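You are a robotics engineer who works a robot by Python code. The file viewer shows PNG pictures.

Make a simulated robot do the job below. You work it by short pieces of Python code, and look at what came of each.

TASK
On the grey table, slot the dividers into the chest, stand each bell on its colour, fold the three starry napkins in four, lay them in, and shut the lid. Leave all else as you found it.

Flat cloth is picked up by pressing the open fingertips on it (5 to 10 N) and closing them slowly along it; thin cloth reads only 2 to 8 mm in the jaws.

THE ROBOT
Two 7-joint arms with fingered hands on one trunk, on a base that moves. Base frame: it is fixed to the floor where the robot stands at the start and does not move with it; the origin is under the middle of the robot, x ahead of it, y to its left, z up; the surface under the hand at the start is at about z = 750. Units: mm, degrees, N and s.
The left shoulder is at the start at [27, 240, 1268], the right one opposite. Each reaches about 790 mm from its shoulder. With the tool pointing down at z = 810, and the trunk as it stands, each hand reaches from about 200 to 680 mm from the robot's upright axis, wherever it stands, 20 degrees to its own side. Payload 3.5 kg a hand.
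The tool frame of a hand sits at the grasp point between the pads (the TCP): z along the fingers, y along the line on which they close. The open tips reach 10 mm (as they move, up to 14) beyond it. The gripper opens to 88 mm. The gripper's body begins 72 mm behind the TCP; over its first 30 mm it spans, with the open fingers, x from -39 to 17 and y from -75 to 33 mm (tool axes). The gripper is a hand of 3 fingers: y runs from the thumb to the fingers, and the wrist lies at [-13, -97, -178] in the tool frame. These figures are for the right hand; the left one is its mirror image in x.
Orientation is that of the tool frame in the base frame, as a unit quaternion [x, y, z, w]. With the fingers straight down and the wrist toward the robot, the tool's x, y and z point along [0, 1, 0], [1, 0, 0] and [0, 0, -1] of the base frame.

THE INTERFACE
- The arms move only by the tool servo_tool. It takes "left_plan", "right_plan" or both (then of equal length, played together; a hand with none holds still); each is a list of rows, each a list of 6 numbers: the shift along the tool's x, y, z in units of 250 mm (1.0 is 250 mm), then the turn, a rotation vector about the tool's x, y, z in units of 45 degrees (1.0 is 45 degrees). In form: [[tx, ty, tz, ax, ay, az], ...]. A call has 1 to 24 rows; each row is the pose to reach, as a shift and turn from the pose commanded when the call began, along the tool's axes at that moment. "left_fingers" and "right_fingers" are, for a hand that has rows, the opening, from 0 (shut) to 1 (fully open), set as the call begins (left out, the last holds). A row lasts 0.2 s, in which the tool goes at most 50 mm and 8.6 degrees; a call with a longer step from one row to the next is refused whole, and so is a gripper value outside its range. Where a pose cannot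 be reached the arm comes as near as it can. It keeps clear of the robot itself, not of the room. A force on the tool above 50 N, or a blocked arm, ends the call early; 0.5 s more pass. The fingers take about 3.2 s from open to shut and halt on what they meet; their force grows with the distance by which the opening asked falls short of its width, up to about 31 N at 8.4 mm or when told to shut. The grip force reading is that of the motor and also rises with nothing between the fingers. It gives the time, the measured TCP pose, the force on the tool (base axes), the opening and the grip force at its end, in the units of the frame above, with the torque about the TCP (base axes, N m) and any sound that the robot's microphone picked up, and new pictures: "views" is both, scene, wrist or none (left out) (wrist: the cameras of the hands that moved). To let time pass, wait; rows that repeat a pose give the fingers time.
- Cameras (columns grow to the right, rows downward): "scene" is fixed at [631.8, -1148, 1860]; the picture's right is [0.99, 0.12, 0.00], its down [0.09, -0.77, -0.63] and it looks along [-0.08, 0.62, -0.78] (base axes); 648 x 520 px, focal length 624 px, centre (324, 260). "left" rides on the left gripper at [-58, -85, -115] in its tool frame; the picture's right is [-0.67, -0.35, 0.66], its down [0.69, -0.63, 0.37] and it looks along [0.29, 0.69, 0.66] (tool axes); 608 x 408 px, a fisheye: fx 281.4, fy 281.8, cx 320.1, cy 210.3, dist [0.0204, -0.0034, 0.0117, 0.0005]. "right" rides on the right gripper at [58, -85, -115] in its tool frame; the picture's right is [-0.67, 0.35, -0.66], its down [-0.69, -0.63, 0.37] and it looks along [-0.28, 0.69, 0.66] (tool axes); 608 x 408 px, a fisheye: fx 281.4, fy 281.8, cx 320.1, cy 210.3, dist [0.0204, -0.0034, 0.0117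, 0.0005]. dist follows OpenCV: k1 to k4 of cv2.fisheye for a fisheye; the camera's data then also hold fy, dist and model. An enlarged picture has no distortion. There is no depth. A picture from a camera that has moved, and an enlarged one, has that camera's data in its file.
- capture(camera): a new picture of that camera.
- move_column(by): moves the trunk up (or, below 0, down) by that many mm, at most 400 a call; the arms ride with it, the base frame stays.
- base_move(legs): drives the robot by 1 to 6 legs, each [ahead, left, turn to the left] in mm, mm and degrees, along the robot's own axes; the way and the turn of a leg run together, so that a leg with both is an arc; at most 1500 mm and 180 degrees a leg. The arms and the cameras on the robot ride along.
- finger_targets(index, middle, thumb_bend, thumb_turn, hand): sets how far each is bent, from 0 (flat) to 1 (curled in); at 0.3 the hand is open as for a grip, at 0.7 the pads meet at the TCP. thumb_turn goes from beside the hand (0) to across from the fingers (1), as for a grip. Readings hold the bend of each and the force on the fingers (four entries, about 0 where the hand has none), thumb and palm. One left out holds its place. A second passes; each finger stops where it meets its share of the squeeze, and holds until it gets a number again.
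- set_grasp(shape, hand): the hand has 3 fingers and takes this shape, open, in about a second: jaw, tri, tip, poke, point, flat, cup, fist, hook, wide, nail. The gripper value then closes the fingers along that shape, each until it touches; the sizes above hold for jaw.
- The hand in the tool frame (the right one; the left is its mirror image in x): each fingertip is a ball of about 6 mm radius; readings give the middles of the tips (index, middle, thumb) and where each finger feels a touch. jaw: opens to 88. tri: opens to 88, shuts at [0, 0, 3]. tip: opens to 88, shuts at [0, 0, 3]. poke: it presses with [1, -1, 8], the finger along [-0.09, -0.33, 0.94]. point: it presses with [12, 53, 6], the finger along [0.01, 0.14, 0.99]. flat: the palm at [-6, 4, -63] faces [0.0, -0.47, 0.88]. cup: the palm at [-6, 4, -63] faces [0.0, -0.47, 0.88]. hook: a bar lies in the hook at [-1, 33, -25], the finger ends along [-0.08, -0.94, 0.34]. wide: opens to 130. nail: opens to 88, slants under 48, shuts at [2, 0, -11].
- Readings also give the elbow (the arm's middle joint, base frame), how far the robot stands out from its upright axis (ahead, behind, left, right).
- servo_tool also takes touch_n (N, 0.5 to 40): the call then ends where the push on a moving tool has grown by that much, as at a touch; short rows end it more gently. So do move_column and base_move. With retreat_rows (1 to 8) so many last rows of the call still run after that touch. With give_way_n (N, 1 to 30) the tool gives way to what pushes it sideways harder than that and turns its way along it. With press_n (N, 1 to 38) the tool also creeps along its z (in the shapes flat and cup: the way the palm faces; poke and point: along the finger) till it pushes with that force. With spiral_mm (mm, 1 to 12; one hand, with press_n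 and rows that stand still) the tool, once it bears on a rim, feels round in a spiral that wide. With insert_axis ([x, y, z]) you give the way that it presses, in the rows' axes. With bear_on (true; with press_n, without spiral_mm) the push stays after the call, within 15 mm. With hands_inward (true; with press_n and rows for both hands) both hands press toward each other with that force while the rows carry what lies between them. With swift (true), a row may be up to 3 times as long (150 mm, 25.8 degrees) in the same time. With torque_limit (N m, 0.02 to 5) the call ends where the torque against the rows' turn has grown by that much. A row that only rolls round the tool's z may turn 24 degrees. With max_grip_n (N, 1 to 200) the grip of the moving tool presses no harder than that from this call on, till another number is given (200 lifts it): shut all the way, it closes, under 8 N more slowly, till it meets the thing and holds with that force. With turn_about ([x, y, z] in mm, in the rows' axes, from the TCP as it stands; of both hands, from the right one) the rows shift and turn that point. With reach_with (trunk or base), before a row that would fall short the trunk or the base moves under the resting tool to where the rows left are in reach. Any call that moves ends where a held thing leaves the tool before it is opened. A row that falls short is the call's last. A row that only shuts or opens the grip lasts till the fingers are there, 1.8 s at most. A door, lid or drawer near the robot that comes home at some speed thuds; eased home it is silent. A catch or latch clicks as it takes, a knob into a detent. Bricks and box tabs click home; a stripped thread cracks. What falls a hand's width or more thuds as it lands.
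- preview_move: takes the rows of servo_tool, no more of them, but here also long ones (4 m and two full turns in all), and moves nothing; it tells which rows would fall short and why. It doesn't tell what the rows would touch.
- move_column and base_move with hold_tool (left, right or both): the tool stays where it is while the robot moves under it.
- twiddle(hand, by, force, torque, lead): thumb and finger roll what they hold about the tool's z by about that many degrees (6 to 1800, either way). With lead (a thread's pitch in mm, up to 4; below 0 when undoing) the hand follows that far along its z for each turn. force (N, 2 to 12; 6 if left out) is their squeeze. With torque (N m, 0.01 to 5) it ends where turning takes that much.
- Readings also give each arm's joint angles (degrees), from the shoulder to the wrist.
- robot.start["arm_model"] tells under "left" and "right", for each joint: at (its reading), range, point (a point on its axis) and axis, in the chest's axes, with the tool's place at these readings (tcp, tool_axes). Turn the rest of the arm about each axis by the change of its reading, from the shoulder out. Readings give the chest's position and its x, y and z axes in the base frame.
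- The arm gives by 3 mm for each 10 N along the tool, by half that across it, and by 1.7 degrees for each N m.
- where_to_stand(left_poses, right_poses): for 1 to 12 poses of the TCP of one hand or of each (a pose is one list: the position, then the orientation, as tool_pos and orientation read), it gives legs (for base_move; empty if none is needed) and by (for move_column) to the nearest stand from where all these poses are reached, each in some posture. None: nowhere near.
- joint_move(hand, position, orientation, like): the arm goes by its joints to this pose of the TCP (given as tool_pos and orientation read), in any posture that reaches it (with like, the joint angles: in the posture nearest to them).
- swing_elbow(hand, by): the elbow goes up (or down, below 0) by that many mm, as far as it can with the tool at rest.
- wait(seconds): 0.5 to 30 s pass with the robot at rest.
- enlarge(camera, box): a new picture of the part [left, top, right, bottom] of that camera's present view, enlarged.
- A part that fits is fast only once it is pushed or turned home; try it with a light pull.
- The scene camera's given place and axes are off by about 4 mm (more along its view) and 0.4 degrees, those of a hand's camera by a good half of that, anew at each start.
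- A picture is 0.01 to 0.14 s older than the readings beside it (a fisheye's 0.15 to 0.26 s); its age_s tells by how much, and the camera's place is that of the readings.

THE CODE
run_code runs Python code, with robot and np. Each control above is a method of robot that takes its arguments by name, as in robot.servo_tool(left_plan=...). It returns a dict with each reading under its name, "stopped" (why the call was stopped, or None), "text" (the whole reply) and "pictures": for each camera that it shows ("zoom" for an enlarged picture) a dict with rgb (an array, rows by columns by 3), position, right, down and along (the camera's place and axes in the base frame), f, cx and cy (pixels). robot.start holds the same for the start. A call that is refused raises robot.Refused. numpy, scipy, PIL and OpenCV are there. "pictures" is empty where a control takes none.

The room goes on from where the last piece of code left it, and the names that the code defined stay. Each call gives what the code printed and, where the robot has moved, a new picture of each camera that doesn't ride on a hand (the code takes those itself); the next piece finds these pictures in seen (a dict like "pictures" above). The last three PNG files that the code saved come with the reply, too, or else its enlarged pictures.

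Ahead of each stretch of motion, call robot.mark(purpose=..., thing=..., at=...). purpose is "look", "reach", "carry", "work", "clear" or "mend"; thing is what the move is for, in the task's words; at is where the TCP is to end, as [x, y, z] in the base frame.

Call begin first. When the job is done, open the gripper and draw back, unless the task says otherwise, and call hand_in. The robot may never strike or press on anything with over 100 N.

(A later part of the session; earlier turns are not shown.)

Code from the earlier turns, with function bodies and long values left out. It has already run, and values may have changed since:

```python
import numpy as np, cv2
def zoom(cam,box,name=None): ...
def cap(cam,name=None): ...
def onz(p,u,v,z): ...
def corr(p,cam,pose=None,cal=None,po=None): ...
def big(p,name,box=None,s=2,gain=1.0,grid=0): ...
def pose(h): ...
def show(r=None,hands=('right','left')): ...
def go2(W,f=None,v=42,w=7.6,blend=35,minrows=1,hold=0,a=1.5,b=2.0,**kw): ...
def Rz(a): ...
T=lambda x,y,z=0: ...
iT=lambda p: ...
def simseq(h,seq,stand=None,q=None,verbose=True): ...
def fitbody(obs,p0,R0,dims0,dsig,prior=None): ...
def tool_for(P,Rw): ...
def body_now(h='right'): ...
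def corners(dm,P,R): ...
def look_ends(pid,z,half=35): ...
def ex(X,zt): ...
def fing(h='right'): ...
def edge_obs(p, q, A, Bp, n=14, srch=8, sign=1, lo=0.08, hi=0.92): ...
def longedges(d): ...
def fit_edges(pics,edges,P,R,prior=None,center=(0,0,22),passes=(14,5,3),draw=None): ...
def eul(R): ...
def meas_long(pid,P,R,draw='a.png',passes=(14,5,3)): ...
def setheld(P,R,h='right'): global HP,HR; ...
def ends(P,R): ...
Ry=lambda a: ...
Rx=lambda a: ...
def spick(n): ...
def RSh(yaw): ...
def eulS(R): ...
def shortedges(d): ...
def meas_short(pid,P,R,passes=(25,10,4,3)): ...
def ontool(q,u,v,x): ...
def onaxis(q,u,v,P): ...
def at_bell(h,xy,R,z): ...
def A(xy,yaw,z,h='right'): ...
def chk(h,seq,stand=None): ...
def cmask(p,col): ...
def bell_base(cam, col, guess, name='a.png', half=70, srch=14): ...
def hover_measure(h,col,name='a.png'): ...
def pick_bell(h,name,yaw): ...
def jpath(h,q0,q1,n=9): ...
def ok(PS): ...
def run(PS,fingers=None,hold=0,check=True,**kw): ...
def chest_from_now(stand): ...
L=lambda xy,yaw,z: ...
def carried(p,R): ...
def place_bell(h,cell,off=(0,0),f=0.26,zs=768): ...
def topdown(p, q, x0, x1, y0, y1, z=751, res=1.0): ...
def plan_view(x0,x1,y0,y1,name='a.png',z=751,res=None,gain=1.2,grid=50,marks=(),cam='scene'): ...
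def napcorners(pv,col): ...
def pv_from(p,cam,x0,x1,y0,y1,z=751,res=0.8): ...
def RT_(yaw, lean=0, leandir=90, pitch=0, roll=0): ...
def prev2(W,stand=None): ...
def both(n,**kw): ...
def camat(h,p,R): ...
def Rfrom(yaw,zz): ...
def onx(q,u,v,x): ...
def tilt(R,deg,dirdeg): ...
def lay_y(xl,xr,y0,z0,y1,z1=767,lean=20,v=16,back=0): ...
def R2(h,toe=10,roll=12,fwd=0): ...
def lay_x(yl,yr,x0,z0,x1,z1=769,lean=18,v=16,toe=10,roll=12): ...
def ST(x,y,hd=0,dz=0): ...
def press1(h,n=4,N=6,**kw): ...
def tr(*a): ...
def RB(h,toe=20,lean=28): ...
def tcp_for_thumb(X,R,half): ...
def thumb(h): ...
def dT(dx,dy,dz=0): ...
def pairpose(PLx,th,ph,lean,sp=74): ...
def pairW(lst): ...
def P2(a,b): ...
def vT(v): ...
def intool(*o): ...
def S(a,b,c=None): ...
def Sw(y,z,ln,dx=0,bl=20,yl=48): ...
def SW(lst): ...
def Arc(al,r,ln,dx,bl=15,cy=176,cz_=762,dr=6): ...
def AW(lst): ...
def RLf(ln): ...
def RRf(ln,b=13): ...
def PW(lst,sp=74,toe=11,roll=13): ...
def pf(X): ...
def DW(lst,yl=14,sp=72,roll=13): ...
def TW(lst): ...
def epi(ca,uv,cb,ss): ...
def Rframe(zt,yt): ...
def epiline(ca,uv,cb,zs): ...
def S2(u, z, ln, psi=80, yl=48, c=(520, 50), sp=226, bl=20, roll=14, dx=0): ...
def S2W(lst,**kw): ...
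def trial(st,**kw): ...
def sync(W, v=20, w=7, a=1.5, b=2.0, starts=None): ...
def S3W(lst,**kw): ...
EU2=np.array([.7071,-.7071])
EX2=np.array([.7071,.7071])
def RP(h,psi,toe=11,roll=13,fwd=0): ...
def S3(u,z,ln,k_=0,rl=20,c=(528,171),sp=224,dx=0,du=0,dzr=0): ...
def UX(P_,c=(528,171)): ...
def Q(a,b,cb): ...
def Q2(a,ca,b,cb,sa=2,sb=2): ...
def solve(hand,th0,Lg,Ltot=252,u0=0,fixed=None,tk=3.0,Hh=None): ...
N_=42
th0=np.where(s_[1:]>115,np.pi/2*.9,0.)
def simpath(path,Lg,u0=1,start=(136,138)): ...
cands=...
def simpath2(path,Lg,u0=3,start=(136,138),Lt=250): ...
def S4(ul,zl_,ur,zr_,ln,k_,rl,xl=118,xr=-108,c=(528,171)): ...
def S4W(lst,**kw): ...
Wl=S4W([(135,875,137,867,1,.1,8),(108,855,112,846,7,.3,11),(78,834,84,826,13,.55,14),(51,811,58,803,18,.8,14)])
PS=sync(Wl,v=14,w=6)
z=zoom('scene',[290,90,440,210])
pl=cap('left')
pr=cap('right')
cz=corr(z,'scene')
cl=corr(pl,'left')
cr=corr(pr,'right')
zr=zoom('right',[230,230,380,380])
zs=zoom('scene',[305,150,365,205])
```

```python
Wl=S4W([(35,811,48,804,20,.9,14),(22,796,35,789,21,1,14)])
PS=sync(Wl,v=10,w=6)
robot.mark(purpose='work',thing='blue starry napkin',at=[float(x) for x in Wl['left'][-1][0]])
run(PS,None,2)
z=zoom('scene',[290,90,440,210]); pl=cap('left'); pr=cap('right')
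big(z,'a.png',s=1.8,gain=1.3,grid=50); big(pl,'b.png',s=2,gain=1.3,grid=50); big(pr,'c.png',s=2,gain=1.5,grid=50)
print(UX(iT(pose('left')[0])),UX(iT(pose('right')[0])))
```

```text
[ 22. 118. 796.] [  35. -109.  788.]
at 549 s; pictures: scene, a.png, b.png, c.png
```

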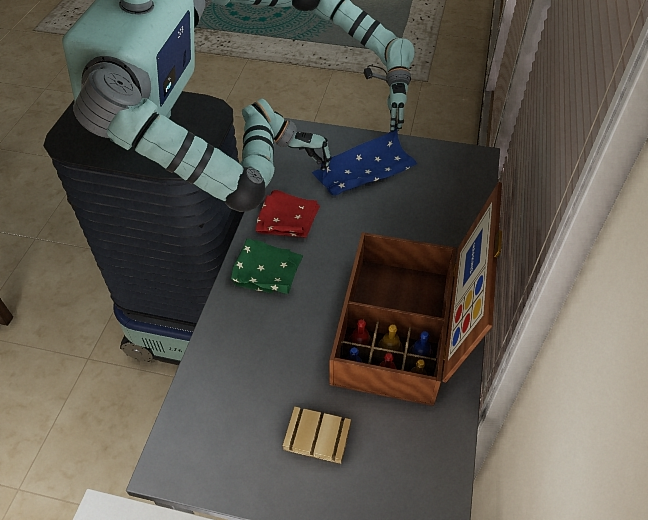

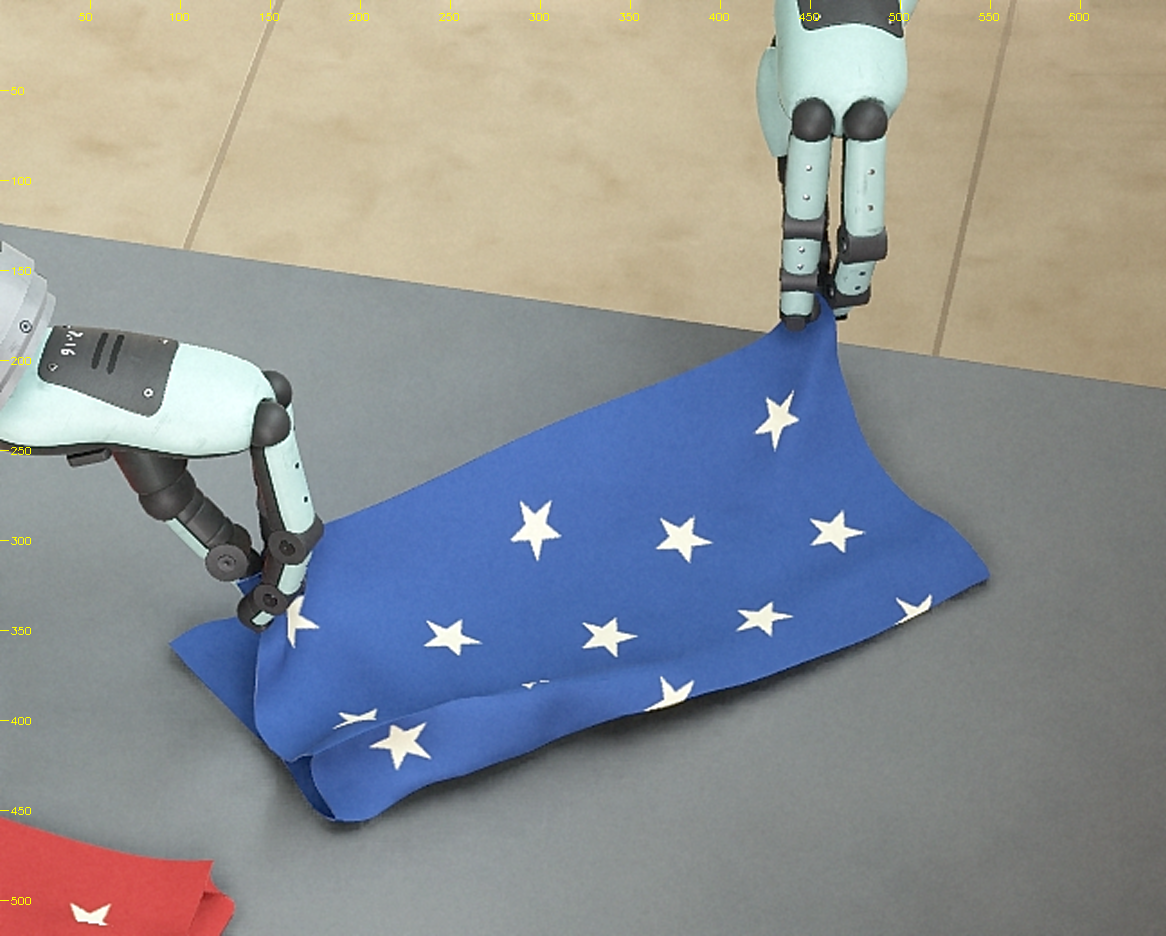

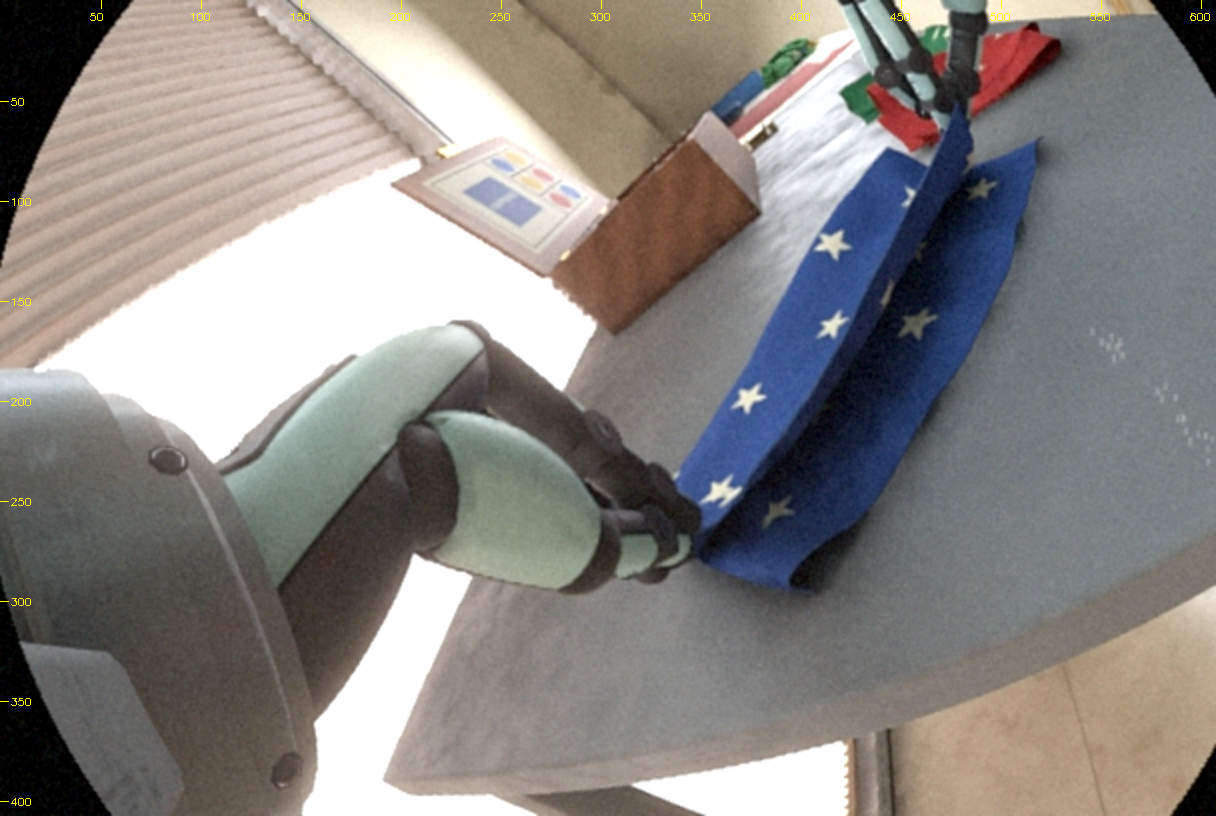

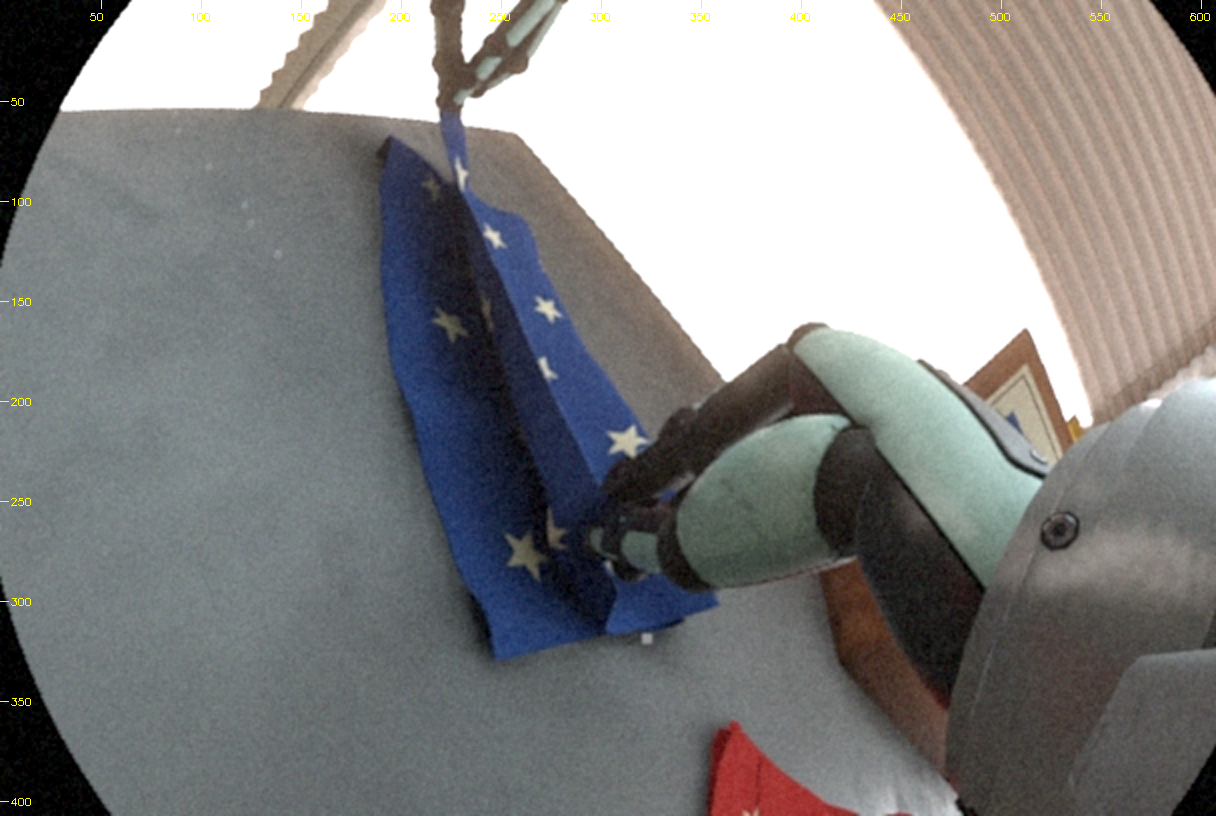

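```python
cz=corr(z,'scene'); cl=corr(pl,'left'); cr=corr(pr,'right')
print('col2 s154',Q2((832,243),cl,(626,441),cr),'col4 s154',Q2((763,619),cz,(748,398),cl,1.8),Q2((748,398),cl,(546,308),cr))
print('r4 near',Q2((356,718),cz,(912,197),cl,1.8),'mid',Q2((607,637),cz,(832,325),cl,1.8),'far',Q2((836,531),cz,(493,236),cr,1.8))
print('r5 near',Q2((297,620),cz,(553,530),cr,1.8),'mid',Q2((535,528),cz,(487,313),cr,1.8),'far',Q2((778,419),cz,(459,175),cr,1.8))
print('bottom',Q2((981,188),cl,(524,555),cr),Q2((917,324),cl,(449,324),cr),Q2((778,511),cl,(432,186),cr),'corners',Q2((1040,138),cl,(496,659),cr))
print('near loop top',Q2((320,757),cz,(718,603),cr,1.8),Q2((890,148),cl,(718,603),cr))
for nm,uv in (('near r3',(400,745)),('mid r3',(672,694)),('far r3',(915,610)),('c2 203',(452,637)),('loop foot',(345,821))):
    print(nm,[UX(iT(onz(cz,uv[0]/1.8,uv[1]/1.8,zz))).tolist() for zz in (755,762,770,780)])
```

```text
col2 s154 ([102.0, -53.0, 770.0], 0.9) col4 s154 ([108.0, 40.0, 757.0], 0.4) ([106.0, 40.0, 757.0], 1.0)
r4 near ([78.0, -100.0, 759.0], 1.7) mid ([85.0, -7.0, 755.0], 0.1) far ([83.0, 89.0, 754.0], 0.1)
r5 near ([35.0, -97.0, 767.0], 0.6) mid ([39.0, -5.0, 766.0], 0.1) far ([42.0, 93.0, 771.0], 0.3)
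bottom ([38.0, -99.0, 752.0], 1.0) ([32.0, -3.0, 753.0], 0.7) ([34.0, 89.0, 760.0], 0.7) corners ([11.0, -131.0, 753.0], 1.0)
near loop top ([102.0, -131.0, 778.0], 0.4) ([99.0, -132.0, 778.0], 0.5)
near r3 [[91.0, -93.0, 755.0], [97.0, -97.0, 762.0], [104.0, -102.0, 770.0], [113.0, -107.0, 780.0]]
mid r3 [[119.0, -5.0, 755.0], [125.0, -9.0, 762.0], [132.0, -15.0, 770.0], [140.0, -21.0, 780.0]]
far r3 [[130.0, 87.0, 755.0], [136.0, 82.0, 762.0], [142.0, 76.0, 770.0], [150.0, 68.0, 780.0]]
c2 203 [[58.0, -51.0, 755.0], [64.0, -55.0, 762.0], [71.0, -60.0, 770.0], [80.0, -66.0, 780.0]]
loop foot [[111.0, -127.0, 755.0], [117.0, -131.0, 762.0], [124.0, -135.0, 770.0], [132.0, -141.0, 780.0]]
at 549 s; pictures: none, as the robot has not moved
```

```python
def PU(u,x,z,c=(528,171)):
    q=np.array(c)+u*EU2+x*EX2; return T(q[0],q[1],z)
W1=S4W([(14,783,27,779,20,1,13),(9,771,20,770,17,1,12)])
W2={'left':[(PU(-3,126,772),tilt(RT_(-70,6,45),6,135))],'right':[(PU(8,-117,772),tilt(RT_(0,8,225),4,135))]}
W3={'left':[(PU(-10,130,798),RT_(-62,6,80)),(PU(5,85,850),RT_(-20,10,120)),(PU(33,-2,850),RP('left',45))],
    'right':[(PU(2,-121,798),RT_(5,7,225)),(PU(50,-100,850),RT_(28,10,280)),(PU(113,-2,850),RP('right',45))]}
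W4={'left':[(PU(37,0,765),RP('left',45)),(PU(37,0,900),RP('left',45))],'right':[(PU(109,0,765),RP('right',45)),(PU(109,0,900),RP('right',45))]}
print(prev2({h:W1[h]+W2[h]+W3[h]+W4[h] for h in W1}))
for h in W1: simseq(h,W1[h]+W2[h]+W3[h]+W4[h])
```

```text
every row is in reach
[643. 181. 783.] err 0.0/0.0 [ 61.  55. -72.  57. -40.  61.  65.] elbow [ 380.  404. 1034.]
[640. 185. 771.] err 0.0/0.0 [ 61.  54. -74.  57. -41.  60.  67.] elbow [ 381.  402. 1035.]
[638. 199. 772.] err 0.0/0.0 [ 69.  58. -83.  64. -49.  52.  83.] elbow [ 390.  406. 1068.]
[637. 207. 798.] err 0.0/0.0 [ 73.  64. -88.  74. -51.  43. 101.] elbow [ 385.  423. 1100.]
[611. 167. 850.] err 0.0/0.0 [ 114.   61. -141.  108.   -6.  -22.  149.] elbow [ 403.  371. 1244.]
[562.  90. 850.] err 0.1/0.1 [  96.   50. -105.  118.   69.  -94.  170.] elbow [ 437.  333. 1163.]
[566.  89. 765.] err 0.0/0.0 [  84.   43. -105.  107.   57.  -90.  170.] elbow [ 437.  320. 1095.]
[566.  89. 900.] err 0.0/0.0 [ 100.   54. -100.  120.   76.  -97.  166.] elbow [ 430.  344. 1189.]
[476.  28. 779.] err 0.0/0.0 [  64.   14.  -88.  103.   39. -123.  144.] elbow [ 345. -252.  959.]
[471.  33. 770.] err 0.0/0.0 [  64.   13.  -89.  102.   38. -120.  144.] elbow [ 344. -250.  957.]
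[457.  37. 772.] err 0.0/0.0 [  63.   15.  -83.  104.   47. -117.  141.] elbow [ 345. -258.  959.]
[450.  39. 798.] err 0.0/0.0 [  66.   18.  -81.  110.   52. -115.  137.] elbow [ 354. -272.  974.]
[497.  15. 850.] err 0.0/0.0 [ 74.  35. -76. 112.  55. -75.  97.] elbow [ 367. -346. 1043.]
[612.  28. 850.] err 0.0/0.0 [ 76.  24. -64.  68.  98. -55.  14.] elbow [ 384. -288. 1041.]
[611.  33. 765.] err 0.0/0.0 [ 70.  16. -64.  56.  96. -48.   1.] elbow [ 369. -259.  998.]
[611.  33. 900.] err 0.0/0.0 [ 81.  26. -63.  72. 100. -59.  20.] elbow [ 392. -294. 1069.]
at 549 s; pictures: scene
```

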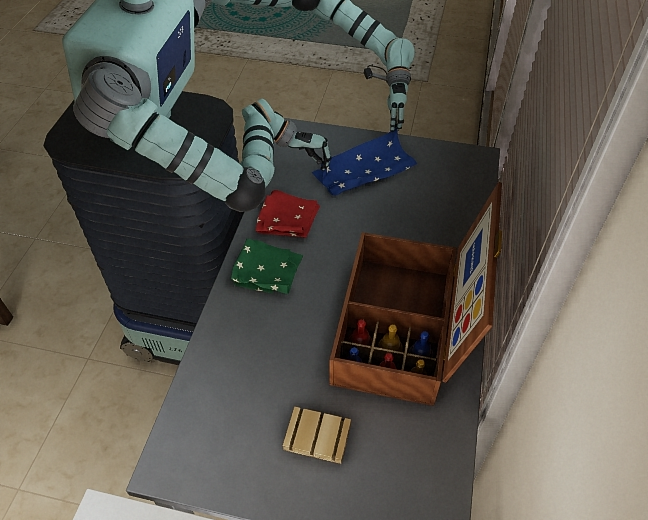

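```python
robot.mark(purpose='work',thing='blue starry napkin',at=[float(x) for x in W1['left'][-1][0]])
run(sync(W1,v=10,w=6))
robot.mark(purpose='clear',thing='blue starry napkin',at=[float(x) for x in W2['left'][-1][0]])
go2(W2,f={'left':0.33,'right':0.33},v=8,minrows=6)
show()
robot.mark(purpose='reach',thing='blue starry napkin',at=[float(x) for x in W3['left'][-1][0]])
run(sync(W3,v=26,w=7.4),{'left':0.7,'right':0.7},2)
show()
plan_view(400,760,-60,290,'a.png',gain=1.3)
pl=cap('left'); pr=cap('right')
big(pl,'b.png',s=2,gain=1.3,grid=50); big(pr,'c.png',s=2,gain=1.3,grid=50)
```

```text
t 551.6 stopped: None base [44.9, 5.2, -5.5] chest [67.5, 4.8, 1133.4]
right [456.7  37.1 772.4] yaw -6.1 z [ 0.151  0.035 -0.988] F [-0.8, 0.0, -0.2] M [0.2, -0.08, -0.12] w 29.2 gf 0.1 elbow [343.0, -259.0, 959.0] q [63.7, 14.4, -83.2, 104.5, 48.2, -118.4, 141.9]
left [638.5 199.3 772.8] yaw -75.9 z [-0.013 -0.144 -0.989] F [0.0, -0.5, -0.9] M [-0.08, 0.13, -0.06] w 30.0 gf 0.1 elbow [386.0, 405.0, 1072.0] q [68.6, 58.5, -82.9, 64.7, -49.0, 52.1, 83.5]
t 556.2 stopped: None base [44.9, 5.2, -5.5] chest [68.7, 3.6, 1131.8]
right [612.6  29.2 849.5] yaw 50.2 z [-0.145  0.179 -0.973] F [-1.3, -1.5, -0.9] M [0.43, -0.13, -0.11] w 61.6 gf 0.0 elbow [390.0, -293.0, 1066.0] q [82.0, 26.0, -73.5, 68.6, 103.4, -48.5, 13.4]
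left [561.5  90.1 848.8] yaw 28.4 z [ 0.144 -0.174 -0.974] F [-0.1, -0.9, -0.4] M [-0.02, 0.09, 0.16] w 60.8 gf 0.2 elbow [436.0, 315.0, 1192.0] q [103.2, 48.6, -112.8, 118.6, 68.2, -87.9, 173.3]
at 556 s; pictures: scene, a.png, b.png, c.png
```

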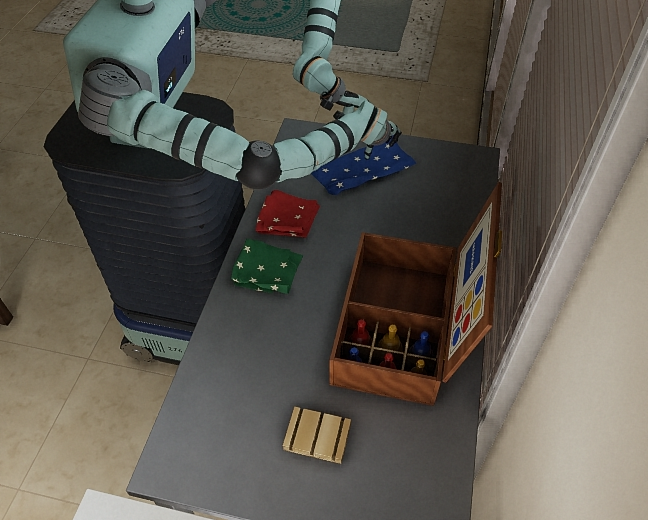

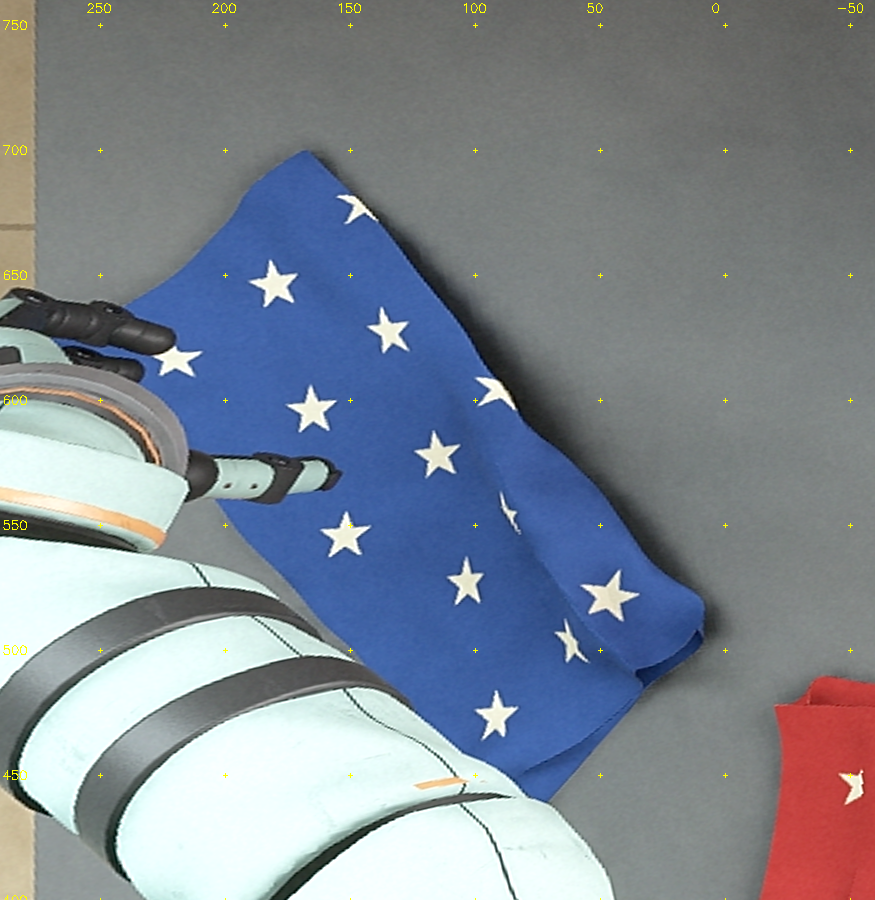

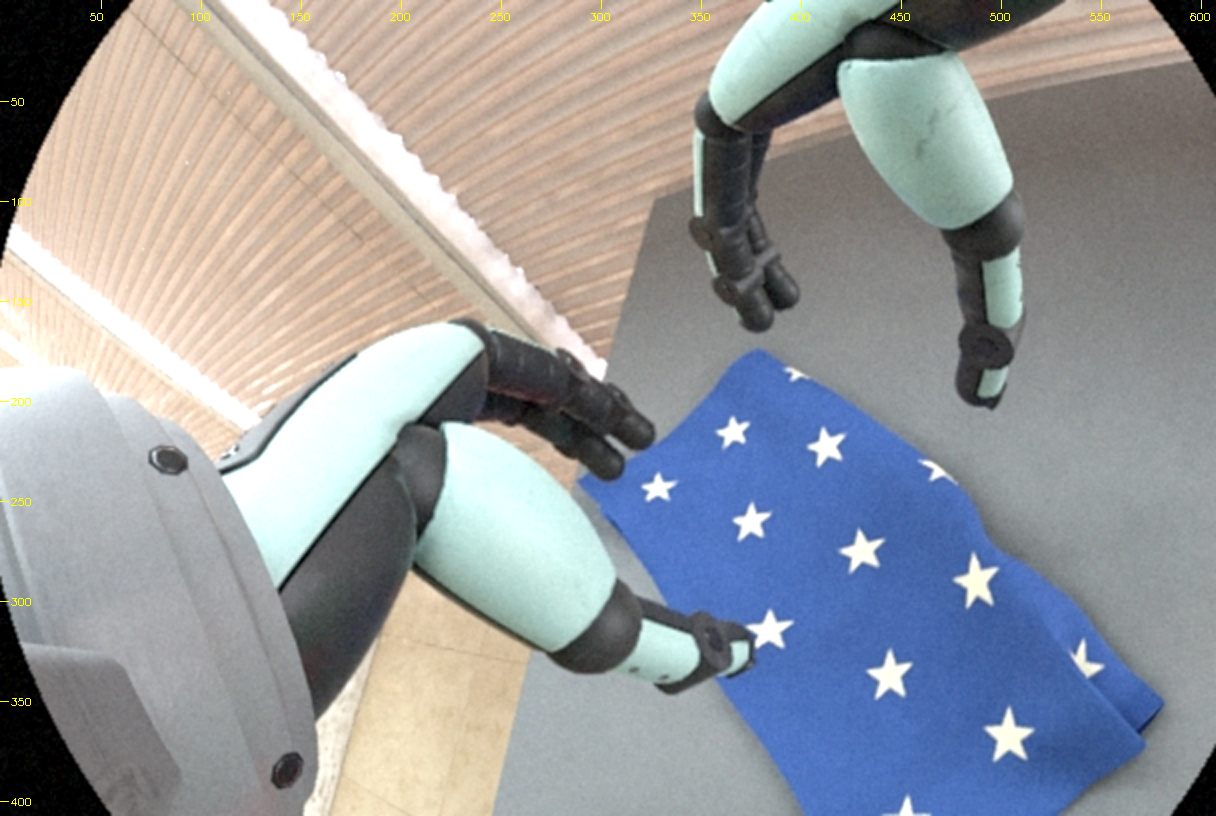

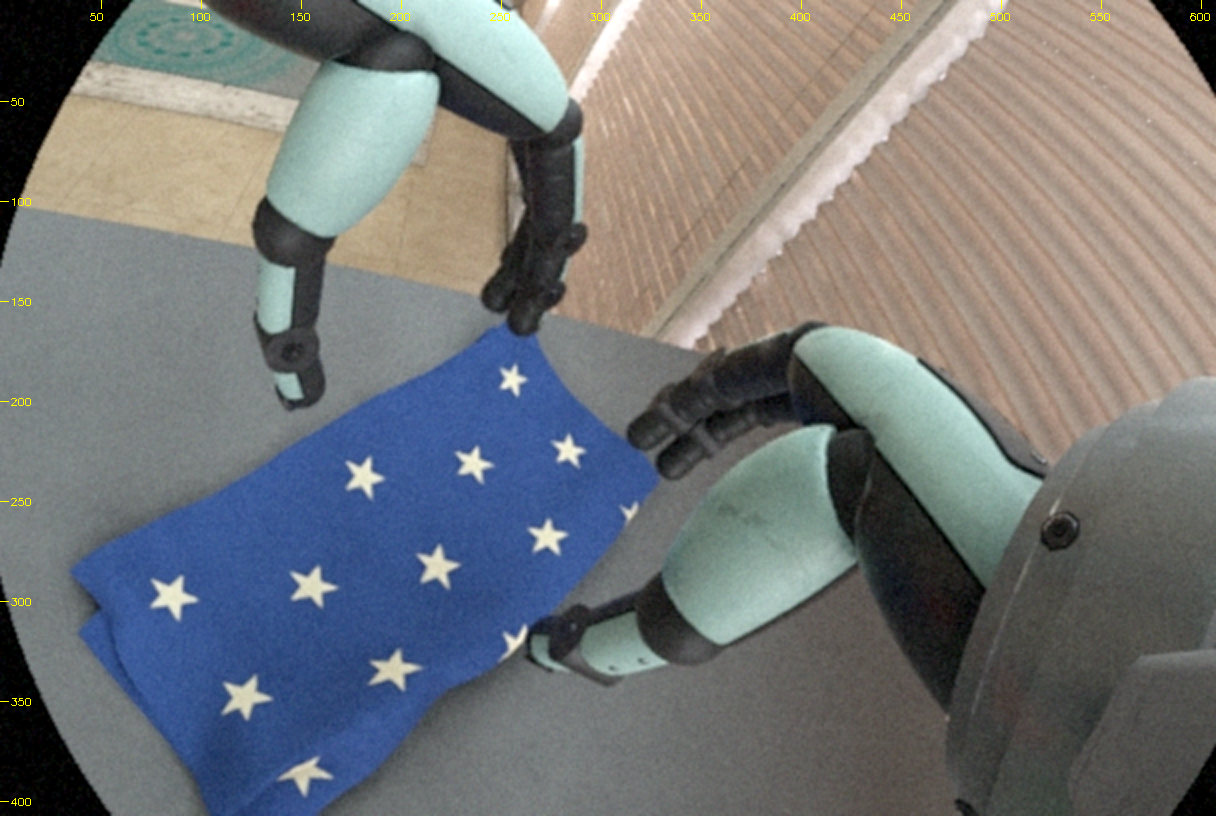

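```python
cl=corr(pl,'left'); cr=corr(pr,'right')
for nm,a,b in (('r5 mid',(770,630),(364,478)),('r4 mid',(862,551),(437,566)),('r3 mid',(936,471),(515,641)),('c2 203',(890,675),(313,586)),('c2 154',(976,580),(395,669)),('c4 203',(752,522),(473,464)),('c4 154',(826,446),(547,537)),('far r5',(658,487),(512,379)),('far r4',(733,431),(568,450)),('near r4',(1009,735),(246,697)),('near r3',(1085,660),(305,775))):
    print(nm,Q2(a,cl,b,cr))
for nm,uv in (('top near corner',(72,570)),('bottom near corner',(80,633)),('edge mid',(320,428)),('edge q',(220,486)),('edge 3q',(420,378)),('loop mid',(515,655)),('loop q',(445,690)),('loop far',(590,560))):
    print(nm,UX(iT(onz(cr,uv[0]/2,uv[1]/2,755))))
zr=zoom('right',[20,140,300,340]); big(zr,'c.png',s=1.8,gain=1.4,grid=50)
zl=zoom('left',[270,160,420,310]); big(zl,'b.png',s=1.5,gain=1.4,grid=50)
```

```text
r5 mid ([27.0, -2.0, 750.0], 0.1)
r4 mid ([77.0, -6.0, 752.0], 0.0)
r3 mid ([120.0, -9.0, 759.0], 0.1)
c2 203 ([50.0, -50.0, 751.0], 0.2)
c2 154 ([94.0, -53.0, 766.0], 0.1)
c4 203 ([53.0, 42.0, 752.0], 0.1)
c4 154 ([101.0, 41.0, 755.0], 0.2)
far r5 ([32.0, 92.0, 757.0], 0.1)
far r4 ([79.0, 87.0, 754.0], 0.0)
near r4 ([64.0, -98.0, 753.0], 0.1)
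near r3 ([97.0, -101.0, 766.0], 0.6)
top near corner [ -12. -122.  755.]
bottom near corner [   9. -132.  755.]
edge mid [ -1.  -5. 755.]
edge q [ -4. -55. 755.]
edge 3q [  4.  52. 755.]
loop mid [124. -12. 755.]
loop q [113. -43. 755.]
loop far [123.  47. 755.]
at 556 s; pictures: c.png, b.png
```

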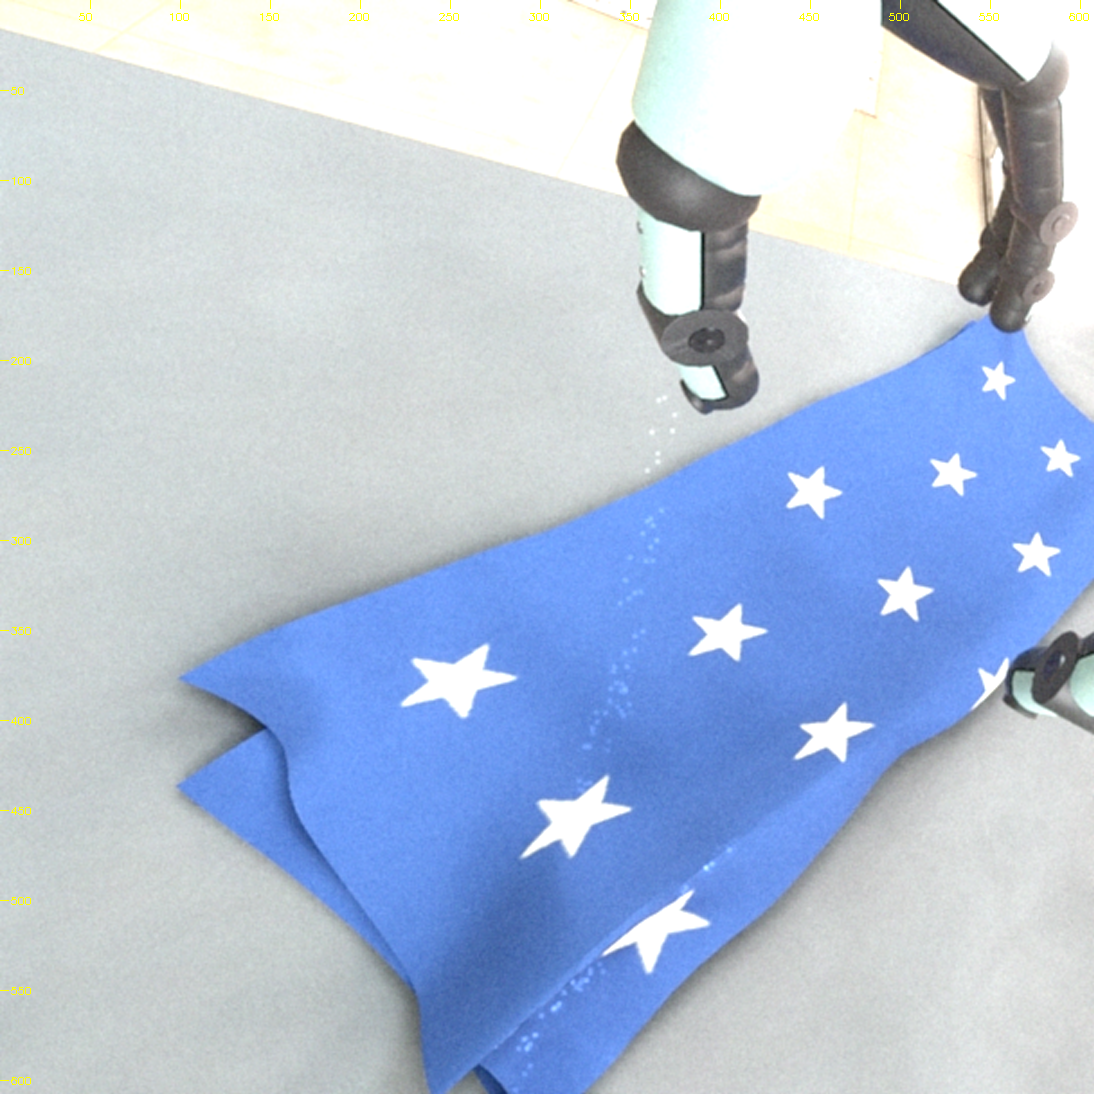

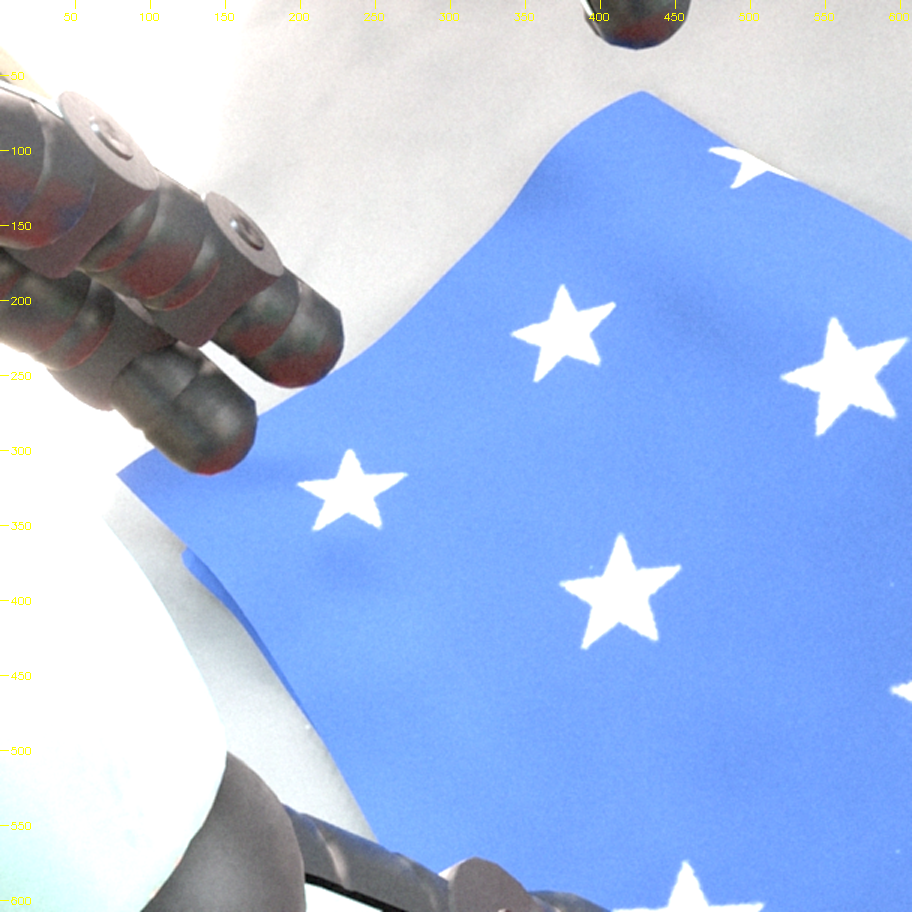

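```python
RL=RP('left',42); RR=RP('right',42)
pL=PU(35.5,2,765); pR=PU(107.5,-3,765)
robot.mark(purpose='reach',thing='blue starry napkin',at=[float(x) for x in pR])
go2({'left':[(PU(34,2,795),RL,12),(pL,RL)],'right':[(PU(109,-3,795),RR,12),(pR,RR)]},v=22,hold=1)
both(5,press_n=7)
show(); print(UX(iT(pose('left')[0])),UX(iT(pose('right')[0]))); fing('left'); fing('right')
pl=cap('left'); pr=cap('right')
big(pl,'b.png',box=[230,100,600,408],s=3,gain=1.3,grid=50); big(pr,'c.png',box=[40,100,410,408],s=3,gain=1.3,grid=50)
```

```text
t 559.6 stopped: None base [44.9, 5.2, -5.5] chest [65.5, 3.9, 1134.5]
right [607.2  33.  761.6] yaw 47.3 z [-0.134  0.172 -0.976] F [-0.4, -0.6, 7.1] M [0.05, -0.15, 0.01] w 61.4 gf 0.0 elbow [375.0, -267.0, 1018.0] q [74.4, 18.7, -75.8, 58.4, 97.1, -40.3, 7.7]
left [566.7  90.4 761.5] yaw 25.7 z [ 0.13  -0.185 -0.974] F [-0.5, 1.0, 9.2] M [-0.09, 0.16, 0.08] w 63.8 gf 0.0 elbow [423.0, 339.0, 1076.0] q [78.1, 46.0, -98.6, 107.5, 52.8, -89.2, 162.6]
[ 36.   2. 762.] [106.  -3. 762.]
559.6 [[-5.5, 36.7, 4.1], [9.5, 36.0, 3.3], [-0.5, -37.7, 2.9]] [0.1, 0.1, 0.1, 0.1, 0.1, 0.0] [None, None, [-2.6, -19.4, 10.4]] 0.0
559.6 [[5.0, 35.7, 3.1], [-9.2, 37.4, 2.3], [0.3, -37.9, 3.5]] [0.0, 0.0, 0.1, 0.1, 0.0, 0.0] [None, None, [2.9, -22.3, 10.5]] 0.0
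at 560 s; pictures: scene, b.png, c.png
```

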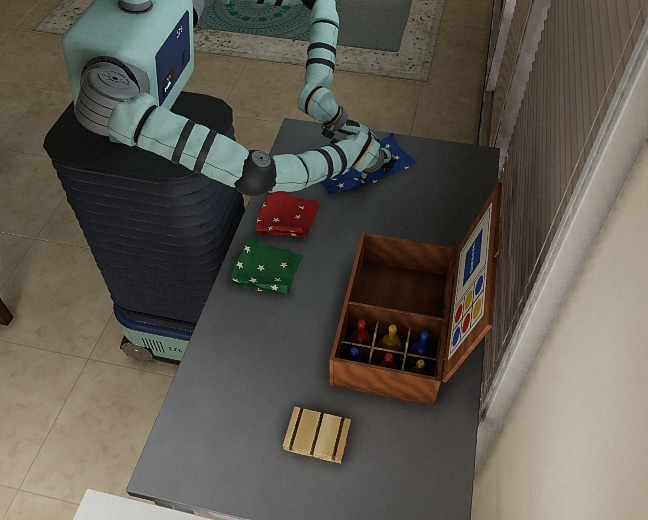

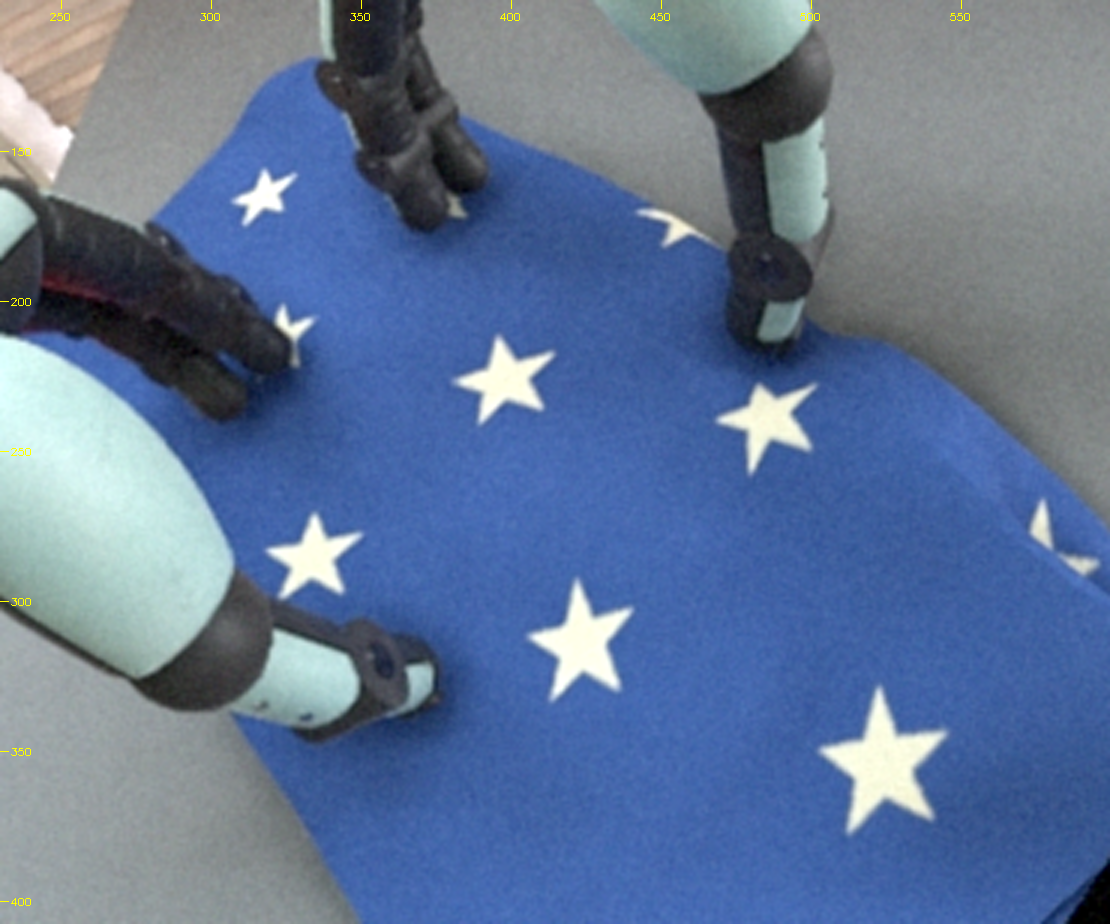

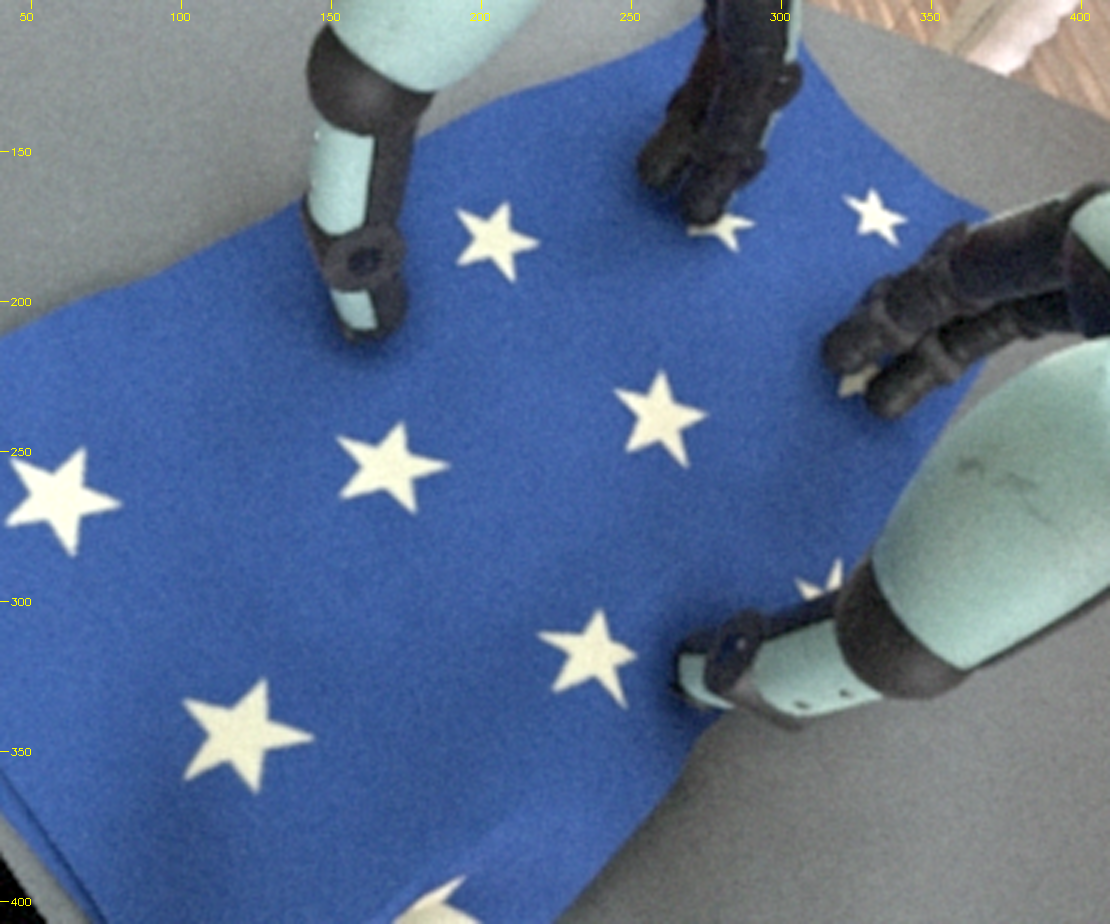

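```python
zl=zoom('left',[440,160,540,260]); big(zl,'b.png',s=1.5,gain=1.4)
zr=zoom('right',[220,280,340,400]); big(zr,'c.png',s=1.5,gain=1.6)
zs=zoom('scene',[360,150,400,190]); big(zs,'a.png',s=1.5,gain=1.4)
```

```text
at 560 s; pictures: b.png, c.png, a.png
```

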